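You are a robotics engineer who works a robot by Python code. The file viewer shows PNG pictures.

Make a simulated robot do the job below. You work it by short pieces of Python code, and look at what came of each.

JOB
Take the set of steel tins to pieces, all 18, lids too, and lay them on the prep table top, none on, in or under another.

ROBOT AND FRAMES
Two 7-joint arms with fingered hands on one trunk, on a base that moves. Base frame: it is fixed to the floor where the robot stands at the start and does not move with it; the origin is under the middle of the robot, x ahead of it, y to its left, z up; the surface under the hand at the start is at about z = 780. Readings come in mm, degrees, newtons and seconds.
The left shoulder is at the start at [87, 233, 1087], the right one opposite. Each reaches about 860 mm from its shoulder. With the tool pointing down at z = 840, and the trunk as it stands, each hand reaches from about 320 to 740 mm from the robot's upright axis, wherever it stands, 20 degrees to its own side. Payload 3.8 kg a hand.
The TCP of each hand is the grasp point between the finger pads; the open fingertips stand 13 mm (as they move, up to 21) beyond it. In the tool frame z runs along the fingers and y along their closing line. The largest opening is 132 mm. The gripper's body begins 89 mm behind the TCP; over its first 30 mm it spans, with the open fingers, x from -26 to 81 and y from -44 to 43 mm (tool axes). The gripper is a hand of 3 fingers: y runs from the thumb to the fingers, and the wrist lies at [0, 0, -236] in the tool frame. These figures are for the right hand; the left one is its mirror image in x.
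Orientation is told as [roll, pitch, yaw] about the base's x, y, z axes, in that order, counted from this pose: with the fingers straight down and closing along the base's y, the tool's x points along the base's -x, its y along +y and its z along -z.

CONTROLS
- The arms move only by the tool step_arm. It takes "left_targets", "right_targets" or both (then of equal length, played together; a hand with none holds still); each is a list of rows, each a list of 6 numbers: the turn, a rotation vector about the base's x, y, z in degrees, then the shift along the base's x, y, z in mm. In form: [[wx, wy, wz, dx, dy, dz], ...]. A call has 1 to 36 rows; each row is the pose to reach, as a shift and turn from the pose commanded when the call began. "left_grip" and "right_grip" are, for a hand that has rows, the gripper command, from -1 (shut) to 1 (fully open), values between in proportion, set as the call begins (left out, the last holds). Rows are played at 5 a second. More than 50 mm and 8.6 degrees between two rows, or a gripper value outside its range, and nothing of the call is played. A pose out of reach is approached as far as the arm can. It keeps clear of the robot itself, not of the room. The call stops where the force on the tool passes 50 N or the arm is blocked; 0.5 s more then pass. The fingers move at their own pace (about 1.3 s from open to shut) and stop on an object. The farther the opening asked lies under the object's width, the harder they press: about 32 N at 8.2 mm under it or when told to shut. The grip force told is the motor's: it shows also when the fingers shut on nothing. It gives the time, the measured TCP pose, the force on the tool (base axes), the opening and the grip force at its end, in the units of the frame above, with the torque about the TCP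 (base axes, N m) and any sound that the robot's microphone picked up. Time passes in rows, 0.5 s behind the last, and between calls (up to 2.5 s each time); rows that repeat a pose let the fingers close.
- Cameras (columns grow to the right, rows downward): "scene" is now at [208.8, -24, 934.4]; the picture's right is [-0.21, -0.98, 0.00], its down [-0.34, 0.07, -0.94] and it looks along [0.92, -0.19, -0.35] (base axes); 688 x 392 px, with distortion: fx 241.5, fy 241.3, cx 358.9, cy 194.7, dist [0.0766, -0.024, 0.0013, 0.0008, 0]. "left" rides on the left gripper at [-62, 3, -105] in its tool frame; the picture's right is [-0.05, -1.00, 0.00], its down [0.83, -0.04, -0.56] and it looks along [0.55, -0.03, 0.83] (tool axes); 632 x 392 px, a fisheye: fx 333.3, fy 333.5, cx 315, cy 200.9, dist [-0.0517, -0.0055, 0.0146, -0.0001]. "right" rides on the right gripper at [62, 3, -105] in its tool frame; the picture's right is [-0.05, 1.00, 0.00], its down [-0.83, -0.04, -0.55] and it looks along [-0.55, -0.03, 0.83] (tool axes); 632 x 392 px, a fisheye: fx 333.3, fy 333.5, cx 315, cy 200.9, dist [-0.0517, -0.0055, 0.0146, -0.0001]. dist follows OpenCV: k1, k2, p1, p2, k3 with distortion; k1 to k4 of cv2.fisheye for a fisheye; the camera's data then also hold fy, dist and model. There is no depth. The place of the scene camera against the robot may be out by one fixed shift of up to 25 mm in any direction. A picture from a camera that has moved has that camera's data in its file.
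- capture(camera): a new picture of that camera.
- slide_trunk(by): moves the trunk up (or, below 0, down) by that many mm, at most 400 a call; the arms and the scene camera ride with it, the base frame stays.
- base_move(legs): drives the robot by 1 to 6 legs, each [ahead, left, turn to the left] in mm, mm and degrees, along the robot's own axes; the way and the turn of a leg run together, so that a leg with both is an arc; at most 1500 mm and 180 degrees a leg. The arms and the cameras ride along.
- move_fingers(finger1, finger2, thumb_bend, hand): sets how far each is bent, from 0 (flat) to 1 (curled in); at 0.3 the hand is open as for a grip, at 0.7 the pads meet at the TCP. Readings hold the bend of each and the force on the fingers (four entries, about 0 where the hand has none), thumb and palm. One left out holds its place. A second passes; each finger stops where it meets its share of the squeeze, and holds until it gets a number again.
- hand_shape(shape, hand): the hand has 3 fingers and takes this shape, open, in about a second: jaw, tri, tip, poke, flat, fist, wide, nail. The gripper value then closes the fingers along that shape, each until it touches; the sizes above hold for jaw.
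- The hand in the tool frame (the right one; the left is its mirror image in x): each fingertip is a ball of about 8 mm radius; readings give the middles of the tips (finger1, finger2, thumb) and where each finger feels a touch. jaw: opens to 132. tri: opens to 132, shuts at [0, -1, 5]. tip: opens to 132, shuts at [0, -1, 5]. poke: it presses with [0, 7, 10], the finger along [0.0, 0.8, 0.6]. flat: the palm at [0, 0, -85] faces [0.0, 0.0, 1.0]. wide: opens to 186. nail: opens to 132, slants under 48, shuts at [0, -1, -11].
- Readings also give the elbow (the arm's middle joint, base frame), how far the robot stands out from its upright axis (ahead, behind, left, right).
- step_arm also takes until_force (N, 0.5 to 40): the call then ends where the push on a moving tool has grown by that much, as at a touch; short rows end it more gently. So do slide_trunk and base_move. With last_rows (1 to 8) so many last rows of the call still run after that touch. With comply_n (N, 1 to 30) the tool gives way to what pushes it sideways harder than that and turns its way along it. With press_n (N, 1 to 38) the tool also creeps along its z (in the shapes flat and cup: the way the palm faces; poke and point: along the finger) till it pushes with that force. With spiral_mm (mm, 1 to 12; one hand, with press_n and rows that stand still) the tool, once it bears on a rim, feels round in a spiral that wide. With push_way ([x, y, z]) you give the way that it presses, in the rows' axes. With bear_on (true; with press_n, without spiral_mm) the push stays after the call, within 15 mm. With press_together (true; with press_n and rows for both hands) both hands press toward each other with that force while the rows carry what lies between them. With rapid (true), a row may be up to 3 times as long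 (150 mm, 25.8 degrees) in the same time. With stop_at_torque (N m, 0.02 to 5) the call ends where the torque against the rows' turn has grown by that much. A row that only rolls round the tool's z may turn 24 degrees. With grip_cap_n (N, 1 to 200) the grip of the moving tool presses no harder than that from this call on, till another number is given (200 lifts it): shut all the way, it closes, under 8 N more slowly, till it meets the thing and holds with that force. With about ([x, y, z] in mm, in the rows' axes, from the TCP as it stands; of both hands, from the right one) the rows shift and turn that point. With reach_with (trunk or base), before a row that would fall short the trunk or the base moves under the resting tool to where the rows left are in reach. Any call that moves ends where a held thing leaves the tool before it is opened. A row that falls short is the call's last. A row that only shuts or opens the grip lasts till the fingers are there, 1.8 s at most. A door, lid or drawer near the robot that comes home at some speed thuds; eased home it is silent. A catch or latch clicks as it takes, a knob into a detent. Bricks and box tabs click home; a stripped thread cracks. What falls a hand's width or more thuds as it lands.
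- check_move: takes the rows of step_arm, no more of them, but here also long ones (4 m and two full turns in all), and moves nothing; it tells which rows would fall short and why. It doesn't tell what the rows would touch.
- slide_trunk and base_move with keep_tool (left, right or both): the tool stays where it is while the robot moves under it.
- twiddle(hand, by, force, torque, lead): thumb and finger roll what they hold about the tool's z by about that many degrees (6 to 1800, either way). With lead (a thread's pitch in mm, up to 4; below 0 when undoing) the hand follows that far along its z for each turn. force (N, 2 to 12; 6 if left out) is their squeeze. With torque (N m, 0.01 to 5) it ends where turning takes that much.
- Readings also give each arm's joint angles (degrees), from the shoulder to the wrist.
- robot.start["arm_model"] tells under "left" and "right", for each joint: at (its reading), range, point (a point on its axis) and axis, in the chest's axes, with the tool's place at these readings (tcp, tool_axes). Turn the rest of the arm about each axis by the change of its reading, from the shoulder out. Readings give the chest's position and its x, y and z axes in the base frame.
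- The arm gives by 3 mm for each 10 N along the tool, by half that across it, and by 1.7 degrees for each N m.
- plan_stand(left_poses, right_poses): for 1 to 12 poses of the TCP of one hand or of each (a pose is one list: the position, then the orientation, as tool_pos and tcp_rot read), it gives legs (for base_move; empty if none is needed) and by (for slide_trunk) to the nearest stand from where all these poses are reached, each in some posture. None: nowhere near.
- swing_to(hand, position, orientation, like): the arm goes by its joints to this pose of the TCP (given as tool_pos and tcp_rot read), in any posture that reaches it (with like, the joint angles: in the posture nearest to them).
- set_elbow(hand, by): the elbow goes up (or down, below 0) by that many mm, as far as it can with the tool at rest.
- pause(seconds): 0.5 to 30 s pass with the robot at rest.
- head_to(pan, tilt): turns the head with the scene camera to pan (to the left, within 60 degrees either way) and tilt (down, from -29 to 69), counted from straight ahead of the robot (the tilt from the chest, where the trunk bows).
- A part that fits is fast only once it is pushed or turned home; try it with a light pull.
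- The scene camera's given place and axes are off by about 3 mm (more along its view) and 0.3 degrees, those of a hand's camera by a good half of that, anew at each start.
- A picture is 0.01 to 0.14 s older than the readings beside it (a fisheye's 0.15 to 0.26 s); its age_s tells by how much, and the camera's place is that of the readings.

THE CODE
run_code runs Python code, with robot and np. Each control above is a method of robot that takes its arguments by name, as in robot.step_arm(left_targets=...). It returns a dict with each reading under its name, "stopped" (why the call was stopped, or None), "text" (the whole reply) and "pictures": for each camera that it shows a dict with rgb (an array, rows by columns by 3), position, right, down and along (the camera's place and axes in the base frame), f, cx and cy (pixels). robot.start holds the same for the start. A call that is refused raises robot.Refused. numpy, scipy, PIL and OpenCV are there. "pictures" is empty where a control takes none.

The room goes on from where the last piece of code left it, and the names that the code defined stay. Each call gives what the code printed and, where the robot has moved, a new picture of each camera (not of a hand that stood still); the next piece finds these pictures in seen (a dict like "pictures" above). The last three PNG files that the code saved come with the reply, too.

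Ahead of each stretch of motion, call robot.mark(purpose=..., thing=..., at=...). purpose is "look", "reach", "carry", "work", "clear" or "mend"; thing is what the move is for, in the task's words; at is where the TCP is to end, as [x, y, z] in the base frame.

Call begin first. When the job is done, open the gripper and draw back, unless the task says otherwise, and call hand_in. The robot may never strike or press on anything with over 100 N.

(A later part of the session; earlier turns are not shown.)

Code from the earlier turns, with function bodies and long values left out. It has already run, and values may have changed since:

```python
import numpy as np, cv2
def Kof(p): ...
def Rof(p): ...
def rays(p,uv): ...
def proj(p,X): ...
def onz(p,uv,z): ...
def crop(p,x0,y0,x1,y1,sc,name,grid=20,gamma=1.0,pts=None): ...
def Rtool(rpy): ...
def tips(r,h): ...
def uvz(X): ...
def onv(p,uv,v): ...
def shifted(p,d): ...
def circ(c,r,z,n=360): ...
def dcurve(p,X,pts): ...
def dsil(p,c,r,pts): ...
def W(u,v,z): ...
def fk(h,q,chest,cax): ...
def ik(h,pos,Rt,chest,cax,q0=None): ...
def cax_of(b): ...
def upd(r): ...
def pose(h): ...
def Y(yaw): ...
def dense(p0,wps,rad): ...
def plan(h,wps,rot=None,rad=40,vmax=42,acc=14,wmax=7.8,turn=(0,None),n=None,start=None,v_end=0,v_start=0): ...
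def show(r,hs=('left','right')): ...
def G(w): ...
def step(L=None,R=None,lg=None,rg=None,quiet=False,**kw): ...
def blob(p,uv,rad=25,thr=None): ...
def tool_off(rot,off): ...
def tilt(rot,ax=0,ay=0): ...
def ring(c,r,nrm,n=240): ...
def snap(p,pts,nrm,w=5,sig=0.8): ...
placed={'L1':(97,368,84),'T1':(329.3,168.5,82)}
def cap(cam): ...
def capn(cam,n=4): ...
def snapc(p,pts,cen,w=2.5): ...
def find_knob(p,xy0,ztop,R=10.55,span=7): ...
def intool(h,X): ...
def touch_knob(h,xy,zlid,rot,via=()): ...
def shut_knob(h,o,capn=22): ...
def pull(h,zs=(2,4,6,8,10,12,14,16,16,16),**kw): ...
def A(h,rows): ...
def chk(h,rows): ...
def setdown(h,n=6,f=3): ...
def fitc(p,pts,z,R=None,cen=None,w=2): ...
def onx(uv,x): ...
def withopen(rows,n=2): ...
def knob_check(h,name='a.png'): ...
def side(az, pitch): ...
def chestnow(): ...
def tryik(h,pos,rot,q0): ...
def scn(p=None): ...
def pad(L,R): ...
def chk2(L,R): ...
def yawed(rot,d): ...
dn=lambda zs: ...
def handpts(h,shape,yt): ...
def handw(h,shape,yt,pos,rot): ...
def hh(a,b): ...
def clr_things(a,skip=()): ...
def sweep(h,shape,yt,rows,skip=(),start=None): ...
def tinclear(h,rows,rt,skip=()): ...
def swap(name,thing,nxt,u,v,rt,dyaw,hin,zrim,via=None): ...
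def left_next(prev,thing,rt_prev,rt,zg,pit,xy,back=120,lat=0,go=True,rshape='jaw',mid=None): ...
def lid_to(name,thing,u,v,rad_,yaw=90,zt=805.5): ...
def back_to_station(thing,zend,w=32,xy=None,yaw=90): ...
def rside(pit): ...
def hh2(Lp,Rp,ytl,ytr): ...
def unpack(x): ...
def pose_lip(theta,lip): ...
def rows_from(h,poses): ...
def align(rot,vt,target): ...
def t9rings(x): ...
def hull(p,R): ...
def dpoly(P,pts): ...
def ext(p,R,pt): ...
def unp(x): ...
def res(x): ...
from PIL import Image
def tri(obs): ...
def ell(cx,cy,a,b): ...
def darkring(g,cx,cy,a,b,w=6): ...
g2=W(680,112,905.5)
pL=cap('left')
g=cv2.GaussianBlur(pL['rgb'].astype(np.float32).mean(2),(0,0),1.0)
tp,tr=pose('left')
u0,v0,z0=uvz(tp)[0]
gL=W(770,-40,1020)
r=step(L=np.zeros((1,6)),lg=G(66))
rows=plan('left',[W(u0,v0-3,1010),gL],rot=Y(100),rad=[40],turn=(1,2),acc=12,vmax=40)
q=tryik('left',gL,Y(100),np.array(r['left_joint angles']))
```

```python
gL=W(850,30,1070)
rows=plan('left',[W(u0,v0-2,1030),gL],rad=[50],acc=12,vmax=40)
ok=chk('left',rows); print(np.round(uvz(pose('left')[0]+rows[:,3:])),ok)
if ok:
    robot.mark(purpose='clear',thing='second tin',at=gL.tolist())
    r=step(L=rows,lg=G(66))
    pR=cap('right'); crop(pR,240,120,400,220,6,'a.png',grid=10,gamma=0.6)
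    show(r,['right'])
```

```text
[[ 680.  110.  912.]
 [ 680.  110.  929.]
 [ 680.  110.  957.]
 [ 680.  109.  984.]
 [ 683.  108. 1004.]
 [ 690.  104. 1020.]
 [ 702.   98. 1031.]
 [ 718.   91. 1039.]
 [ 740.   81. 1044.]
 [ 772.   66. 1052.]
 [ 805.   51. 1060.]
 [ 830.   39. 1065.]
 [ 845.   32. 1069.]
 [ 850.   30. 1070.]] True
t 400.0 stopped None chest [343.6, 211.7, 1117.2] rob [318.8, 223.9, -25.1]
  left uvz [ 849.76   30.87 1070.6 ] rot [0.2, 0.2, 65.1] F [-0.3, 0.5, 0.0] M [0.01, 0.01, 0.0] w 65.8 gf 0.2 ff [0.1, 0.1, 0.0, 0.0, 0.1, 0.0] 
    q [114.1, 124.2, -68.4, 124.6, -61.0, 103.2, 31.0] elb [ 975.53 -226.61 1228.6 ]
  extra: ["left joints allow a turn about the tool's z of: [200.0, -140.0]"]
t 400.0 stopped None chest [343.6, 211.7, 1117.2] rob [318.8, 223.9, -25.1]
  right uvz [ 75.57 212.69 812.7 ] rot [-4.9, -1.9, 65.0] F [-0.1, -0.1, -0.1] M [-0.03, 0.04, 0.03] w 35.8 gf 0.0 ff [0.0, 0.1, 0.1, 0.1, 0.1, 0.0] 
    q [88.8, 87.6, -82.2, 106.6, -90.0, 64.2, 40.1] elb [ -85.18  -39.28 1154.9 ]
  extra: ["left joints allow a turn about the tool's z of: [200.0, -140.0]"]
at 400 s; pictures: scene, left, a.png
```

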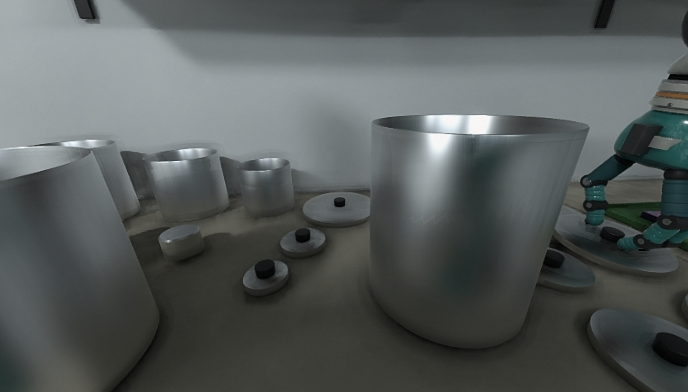

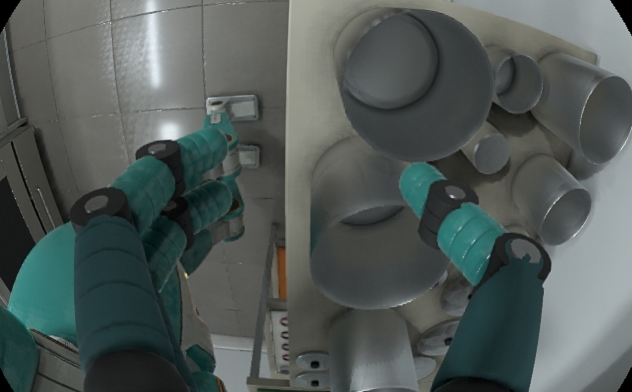

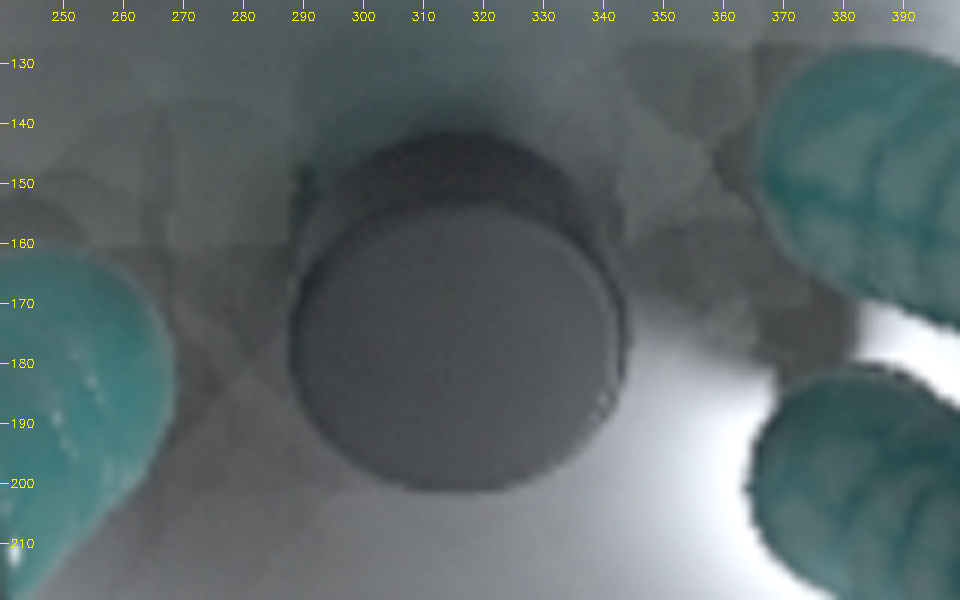

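```python
robot.mark(purpose='mend',thing='lid 4 (it leans on the largest lid)',at=list(pose('right')[0]))
r=step(R=np.zeros((7,6)),rg=-1,press_n=2,grip_cap_n=8); print(r['right_fingertips'],r.get('right_touch'))
r=step(R=np.zeros((3,6)),rg=-1,press_n=2,grip_cap_n=18); print(r['right_fingertips'],r.get('right_touch'))
p=scn()
def overlay(p,extra={}):
    P=[]
    for k,(u,v,r_) in {**placed,**extra}.items(): P.append(proj(p,circ(W(u,v,0)[:2],r_,780.5,int(r_*1.2))))
    return np.vstack(P)
crop(p,0,80,688,392,2,'a.png',grid=40,gamma=0.7,pts=overlay(p,{'new':(515,85,61)}))
```

```text
t 403.1 stopped None chest [343.5, 211.8, 1117.2] rob [318.8, 223.9, -25.1]
  right uvz [ 77.07 213.54 811.7 ] rot [-4.9, -1.9, 65.0] F [0.3, -0.9, 1.6] M [-0.02, 0.04, 0.02] w 13.3 gf 8.3 ff [4.0, 3.8, 0.1, 0.1, 8.2, 0.0] 
    q [88.7, 87.5, -82.2, 106.6, -90.1, 64.2, 40.1] elb [ -87.37  -40.91 1152.8 ]
  extra: ["right joints allow a turn about the tool's z of: [130.0, -210.0]"]
[[11.5, 12.9, 4.8], [-11.8, 12.8, 4.7], [0.0, -17.6, 4.3]] [[7.3, 9.6, 5.6], [-7.0, 8.6, 4.8], [0.0, -10.2, 4.9]]
t 403.9 stopped None chest [343.5, 211.8, 1117.2] rob [318.8, 223.9, -25.1]
  right uvz [ 77.02 213.67 811.4 ] rot [-4.9, -1.9, 65.0] F [0.3, 0.3, 2.0] M [0.01, 0.01, 0.0] w 13.2 gf 18.5 ff [9.1, 8.5, 0.0, 0.0, 17.7, 0.0] 
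    q [88.6, 87.5, -82.2, 106.6, -90.1, 64.1, 40.2] elb [ -87.37  -40.91 1152.8 ]
  extra: ["right joints allow a turn about the tool's z of: [130.0, -210.0]"]
[[12.3, 12.2, 5.3], [-12.5, 12.1, 4.3], [-0.4, -16.0, 4.1]] [[8.2, 8.4, 5.0], [-8.0, 9.1, 5.5], [0.2, -10.0, 5.6]]
at 404 s; pictures: scene, right, a.png
```

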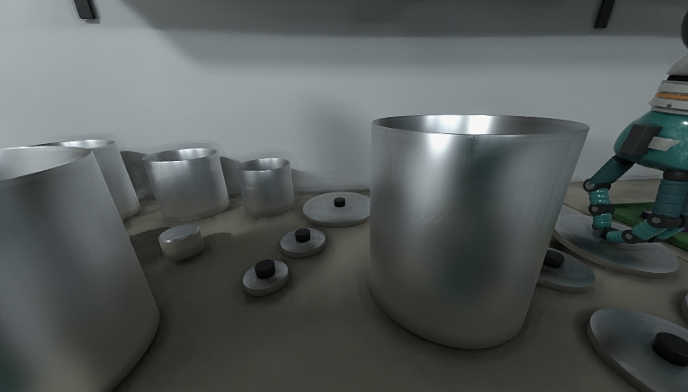

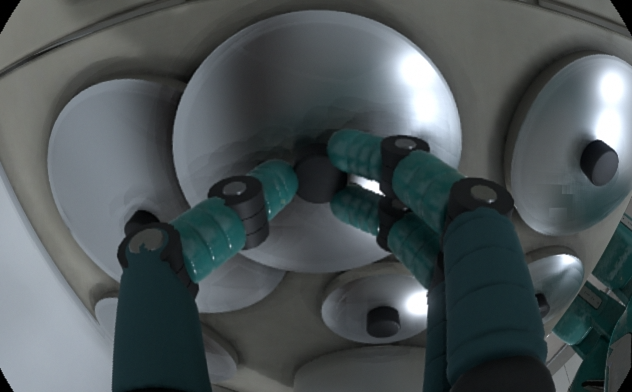

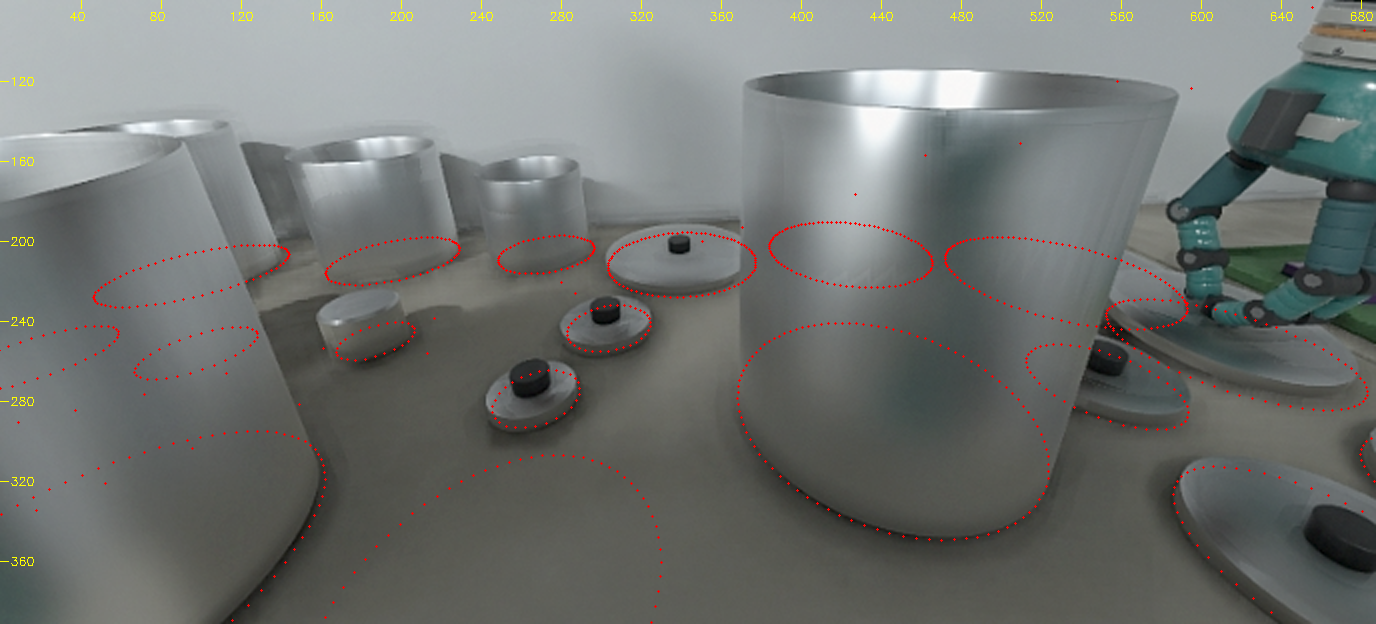

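```python
tp,tr=pose('right'); u0,v0,z0=uvz(tp)[0]
g4=W(513,88,805.5)
rows=plan('right',[W(u0,v0-3,850),W(100,175,930),W(150,160,1020),W(500,98,1020),W(513,88,900),g4+[0,0,40],g4+[0,0,6]],rot=Y(90),rad=[15,40,60,60,30,15],turn=(1,3),acc=12,vmax=42)
q=uvz(tp+rows[:,3:])
cl1=np.maximum(np.hypot(q[:,0]-329.3,q[:,1]-169.3)-82-61.5,q[:,2]-26-959); cl2=np.maximum(np.hypot(q[:,0]-680,q[:,1]-106)-74.6-61.5,q[:,2]-26-940)
sw=sweep('right','jaw',13,rows[2:],skip=('L4',)); print(len(rows),cl1.min(),cl2.min(),sw)
ok=chk('right',rows); print(np.round(q))
if ok and cl1.min()>18 and cl2.min()>18 and sw[0][0]>12:
    robot.mark(purpose='carry',thing='lid 4',at=g4.tolist())
    r=step(R=rows); print(r['right_fingertips'],r.get('right_touch'))
```

```text
24 26.526510395310652 31.867258714310168 [(18.2, 'table', 21), (23.9, 'table', 20), (39.8, 'T1', 19)]
[[  77.  213.  817.]
 [  77.  212.  834.]
 [  80.  206.  861.]
 [  90.  191.  894.]
 [ 103.  177.  931.]
 [ 120.  169.  967.]
 [ 139.  164.  994.]
 [ 164.  158. 1012.]
 [ 197.  152. 1020.]
 [ 237.  145. 1020.]
 [ 278.  137. 1020.]
 [ 318.  130. 1020.]
 [ 359.  123. 1020.]
 [ 399.  116. 1020.]
 [ 438.  109. 1020.]
 [ 468.  103. 1016.]
 [ 490.   99. 1002.]
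 [ 503.   95.  978.]
 [ 508.   92.  943.]
 [ 512.   89.  902.]
 [ 513.   88.  863.]
 [ 513.   88.  834.]
 [ 513.   88.  817.]
 [ 513.   88.  812.]]
t 409.2 stopped None chest [343.9, 211.7, 1119.8] rob [318.8, 223.9, -25.1]
  right uvz [512.09  87.81 809.1 ] rot [0.1, 0.0, 64.9] F [0.8, -0.7, -1.7] M [0.0, 0.01, -0.02] w 13.2 gf 18.3 ff [8.3, 8.3, 0.0, 0.1, 14.7, 0.1] 
    q [111.3, 23.4, -89.5, 102.9, -92.6, 74.7, 103.2] elb [ 227.04  124.62 1125.3 ]
  extra: ["right joints allow a turn about the tool's z of: [70.0, -270.0]"]
[[12.3, 12.2, 5.3], [-12.5, 12.1, 4.3], [-0.4, -16.0, 4.1]] [[7.4, 7.6, 6.0], [-7.4, 8.6, 5.1], [-0.1, -9.9, 5.8]]
at 409 s; pictures: scene, right
```

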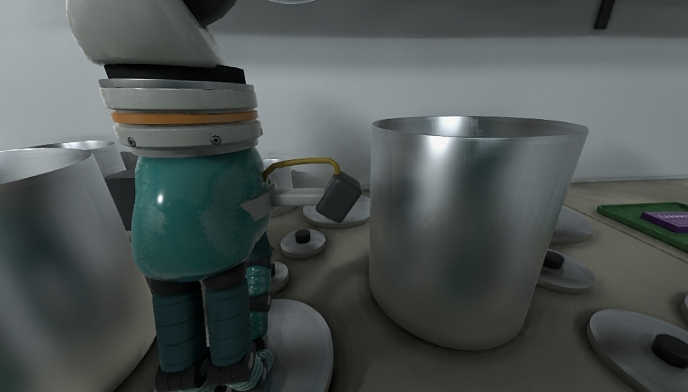

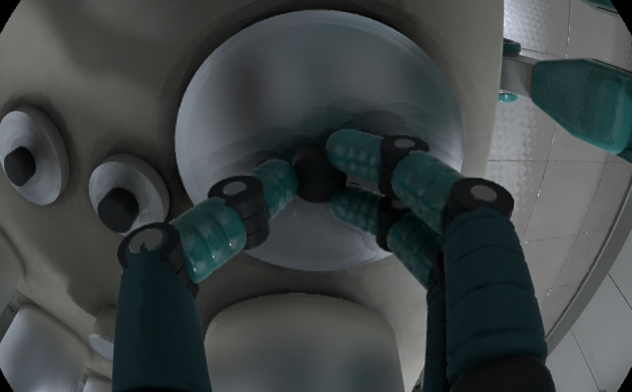

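```python
r=setdown('right',n=5,f=3)
tp,tr=pose('right'); u0,v0,z0=uvz(tp)[0]
if r['stopped'] and z0<808:
    if r['right_contact_force'][2]<-1: r=step(R=dn([1.2]))
    placed['L4']=(u0,v0+1,61.5)
    gR=W(120,70,1090)
    robot.mark(purpose='clear',thing='lid 4',at=gR.tolist())
    r=step(R=np.zeros((1,6)),rg=G(50))
    rows=plan('right',[W(u0,v0,1040),gR],rad=[70],acc=13,vmax=44)
    sw=sweep('right','jaw',45,rows[1:]); ok=chk('right',rows); print(sw,ok)
    if ok and sw[0][0]>10:
        r=step(R=rows,rg=G(66))
```

```text
t 410.6 stopped stopped in row 5 (right hand): the force on the tool changed by as much as was asked; the commanded pose now lies on the row's line, as far along as the tool got chest [343.8, 211.7, 1119.7] rob [318.8, 223.9, -25.1]
  right uvz [511.93  87.22 804.9 ] rot [0.1, 0.0, 64.9] F [-1.1, -0.3, 0.5] M [0.0, -0.05, -0.01] w 13.2 gf 18.1 ff [8.7, 9.1, 0.1, 0.0, 15.9, 0.0] 
    q [110.8, 23.2, -89.8, 102.7, -93.3, 74.3, 103.2] elb [ 226.64  124.48 1125.4 ]
  extra: ["right joints allow a turn about the tool's z of: [70.0, -270.0]", "stopped in row 5 (right hand): the force on the tool changed by as much as was asked; the commanded pose now lies on the row's line, as far along as the tool got"]
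t 411.9 stopped None chest [343.9, 211.7, 1119.7] rob [318.8, 223.9, -25.1]
  right uvz [511.97  87.31 804.6 ] rot [0.1, 0.0, 64.9] F [-0.7, 0.0, -0.7] M [0.04, -0.01, 0.04] w 49.7 gf 0.0 ff [0.0, 0.0, 0.0, 0.1, 0.1, 0.0] 
    q [110.8, 23.2, -89.8, 102.7, -93.2, 74.3, 103.2] elb [ 226.64  124.48 1125.4 ]
  extra: ["right joints allow a turn about the tool's z of: [70.0, -270.0]"]
[(26.1, 'L4', 0), (39.4, 'T1', 1), (57.3, 'T1', 2)] True
t 416.2 stopped None chest [342.7, 213.0, 1120.6] rob [318.8, 223.9, -25.1]
  right uvz [ 120.49   70.04 1091.8 ] rot [0.1, -0.1, 64.9] F [-0.4, -0.5, 1.4] M [0.02, -0.01, -0.01] w 64.7 gf 0.1 ff [0.0, 0.0, 0.1, 0.0, 0.0, 0.1] 
    q [110.8, 102.1, -56.0, 124.4, -58.0, 105.0, 54.8] elb [ -96.69 -112.7  1235.8 ]
  extra: ["right joints allow a turn about the tool's z of: [110.0, -230.0]"]
at 416 s; pictures: scene, right
```

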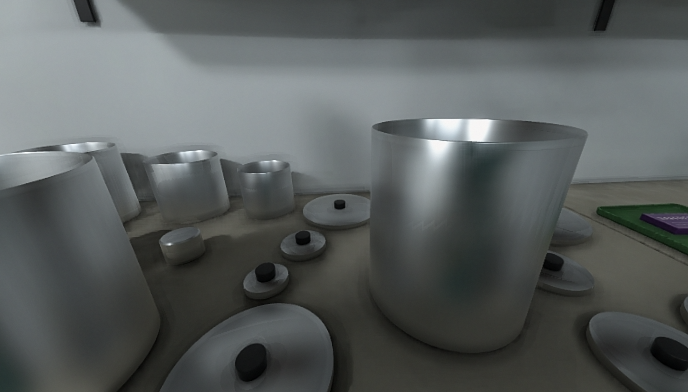

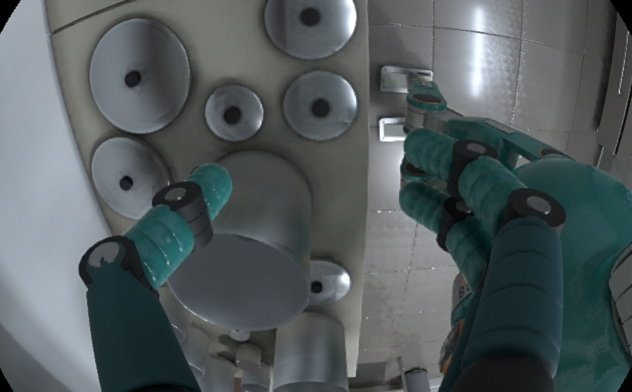

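```python
pR=cap('right'); pL=cap('left'); pS=scn()
H_=dict(T1=179,T2=160,T3=142,T4=124,T5=106,T6=87,T7=69,T8=51,T9=33)
def lab(p,box,sc,name):
    x0,y0,x1,y1=box
    P=[proj(p,circ(W(u,v,0)[:2],r_,780+H_.get(k,10),int(r_*.7))) for k,(u,v,r_) in placed.items()]
    im=crop(p,x0,y0,x1,y1,sc,name,grid=0,gamma=0.75,pts=np.vstack(P)).copy()
    for k,(u,v,r_) in placed.items():
        a,b=proj(p,W(u,v,780+H_.get(k,10)))[0]
        if np.isfinite(a) and abs(a)<2000 and abs(b)<2000: cv2.putText(im,k,(int((a-x0)*sc)+12,int((b-y0)*sc)-10),0,0.6,(255,255,0),2)
    Image.fromarray(im).save(name)
lab(pR,(30,0,400,392),3,'a.png'); lab(pL,(270,0,632,392),3,'b.png'); lab(pS,(0,100,688,392),2,'c.png')
ks=list(placed); print(len(ks))
gaps=sorted((np.hypot(placed[a][0]-placed[b][0],placed[a][1]-placed[b][1])-placed[a][2]-placed[b][2],a,b) for i,a in enumerate(ks) for b in ks[i+1:])
print([(round(float(g_),1),a,b) for g_,a,b in gaps[:8]])
```

```text
18
[(11.5, 'L1', 'L2'), (13.8, 'L5', 'L6'), (17.8, 'L2', 'L3'), (18.0, 'L4', 'L9'), (21.1, 'L3', 'T6'), (21.8, 'L3', 'L8'), (22.2, 'T1', 'L7'), (24.2, 'L8', 'L9')]
at 416 s; pictures: a.png, b.png, c.png
```

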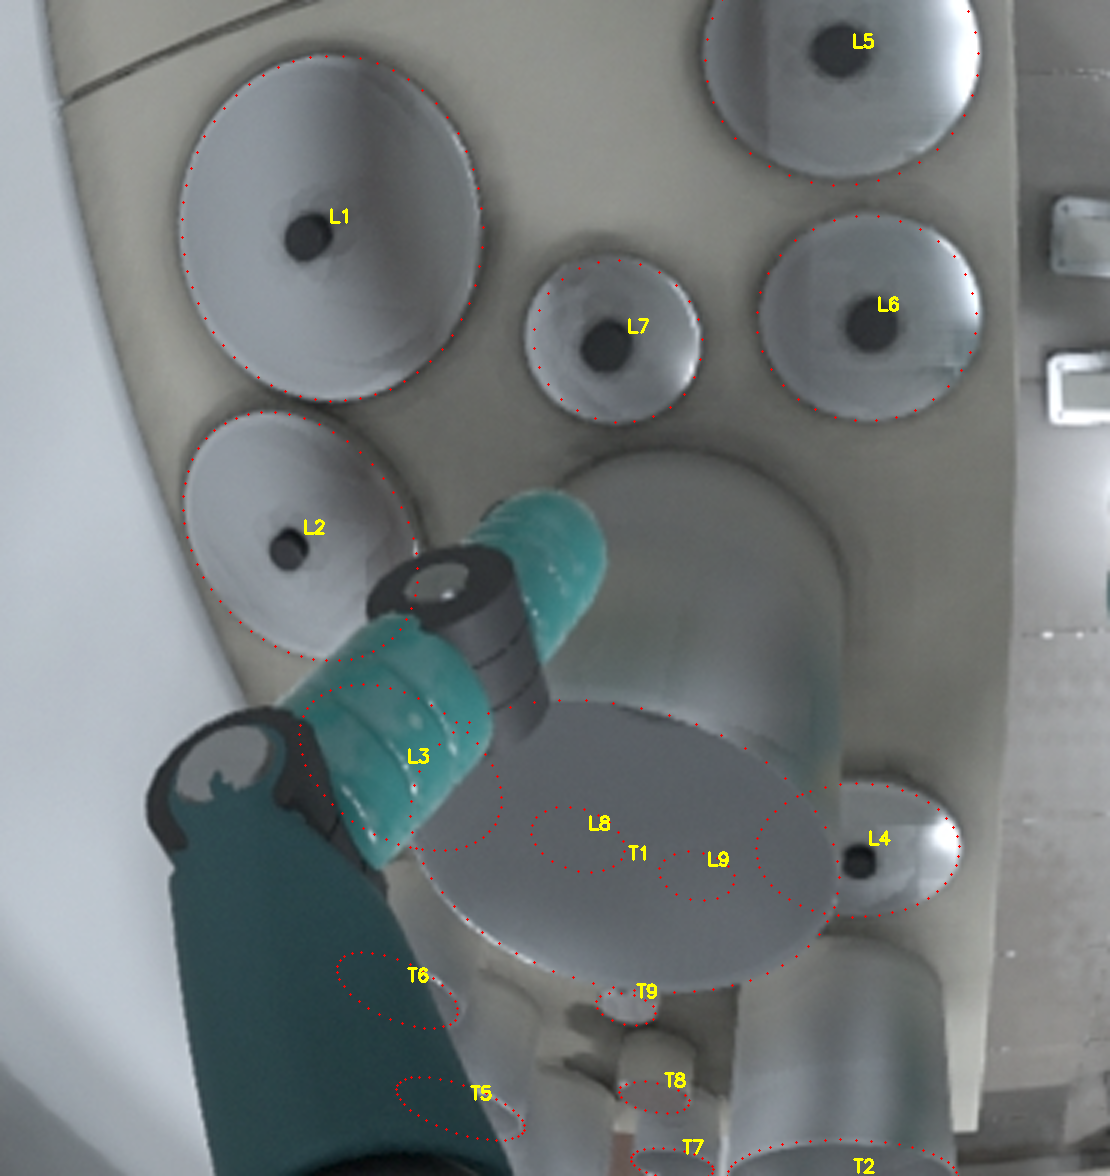

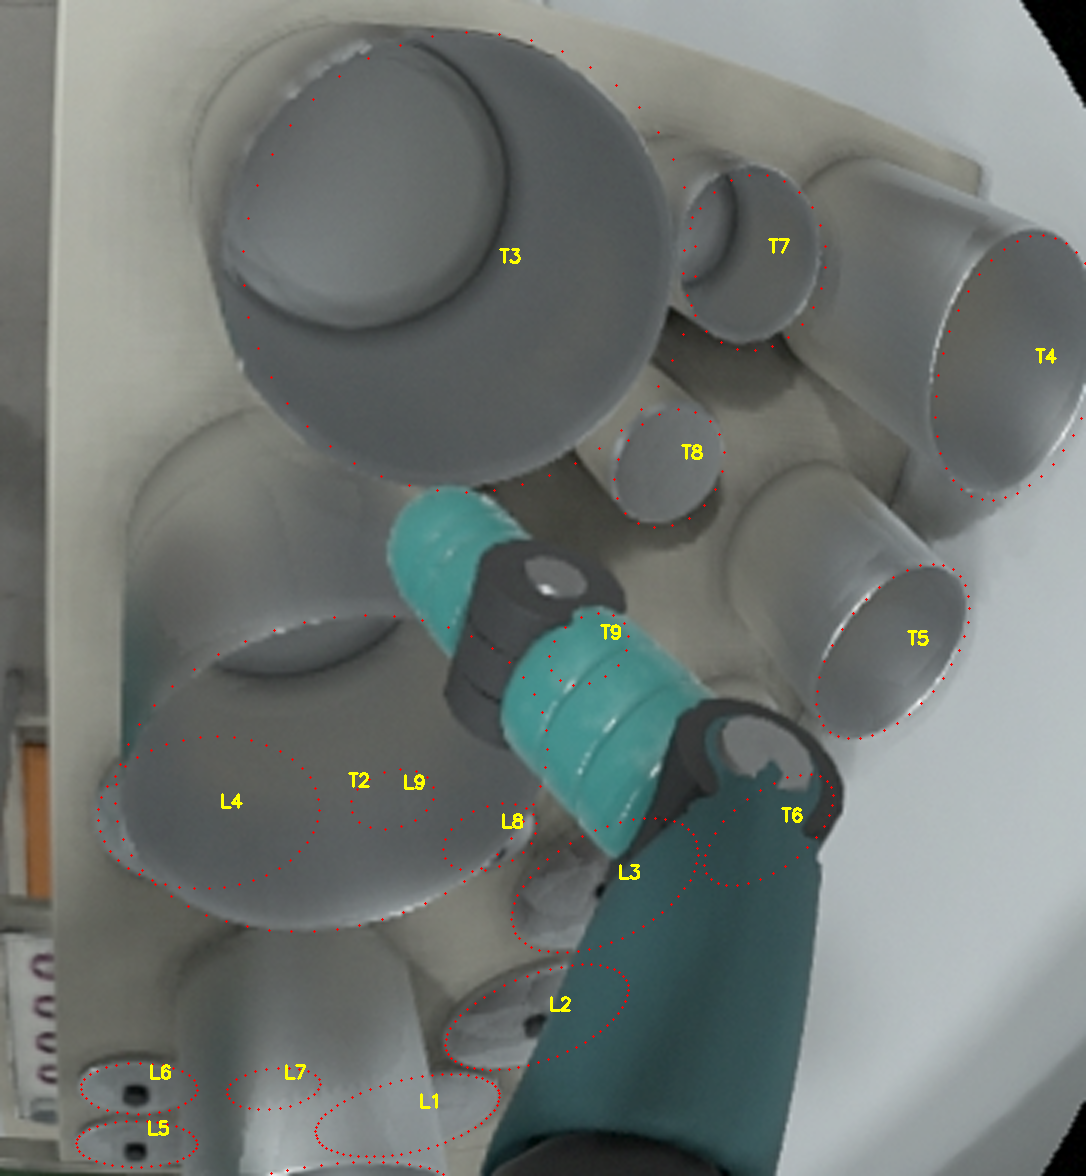

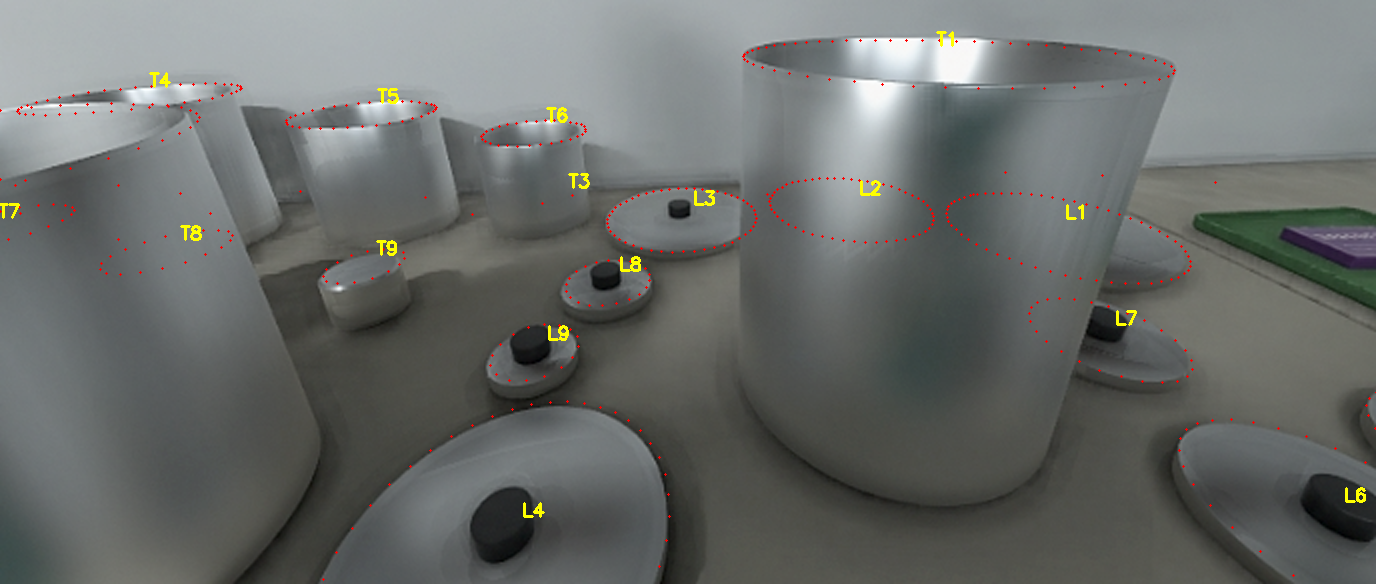

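```python
robot.mark(purpose='clear',thing='steel tins and lids',at=list(pose('right')[0]))
r=step(L=np.zeros((1,6)),R=np.zeros((1,6)),lg=1,rg=1)
```

```text
t 417.3 stopped None chest [342.6, 213.0, 1120.6] rob [318.8, 223.9, -25.1]
  left uvz [ 849.4    31.04 1070.5 ] rot [0.2, 0.2, 65.1] F [-0.3, 0.3, 0.9] M [-0.04, -0.02, 0.03] w 132.2 gf 0.1 ff [0.0, 0.0, 0.0, 0.0, 0.0, 0.1] 
    q [113.7, 123.9, -69.2, 124.8, -61.5, 102.5, 31.0] elb [ 975.47 -230.77 1230.3 ]
  right uvz [ 120.45   69.73 1091.5 ] rot [0.1, 0.0, 64.9] F [-0.6, -0.3, 0.2] M [0.0, 0.0, 0.02] w 132.0 gf 0.1 ff [0.0, 0.1, 0.1, 0.0, 0.0, 0.0] 
    q [110.8, 102.1, -56.0, 124.5, -58.0, 105.0, 54.8] elb [ -96.69 -112.7  1235.8 ]
  extra: ["left joints allow a turn about the tool's z of: [200.0, -140.0]", "right joints allow a turn about the tool's z of: [110.0, -230.0]"]
at 417 s; pictures: scene, right, left
```

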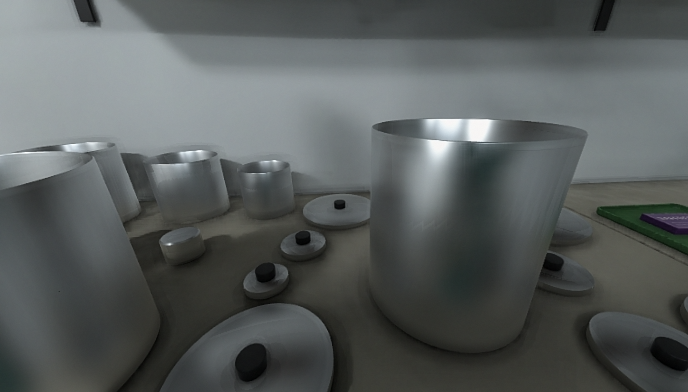

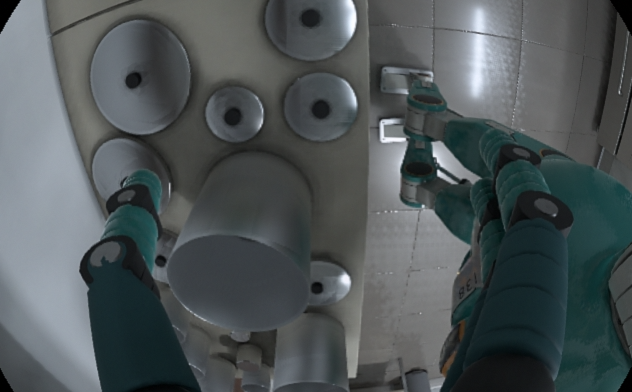

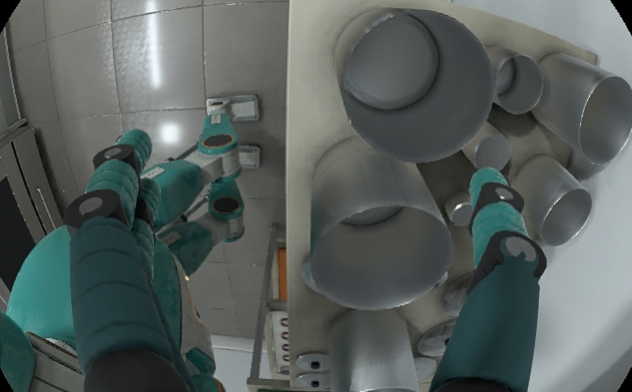

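Request:
hand_in()

```text
Handed in.
```

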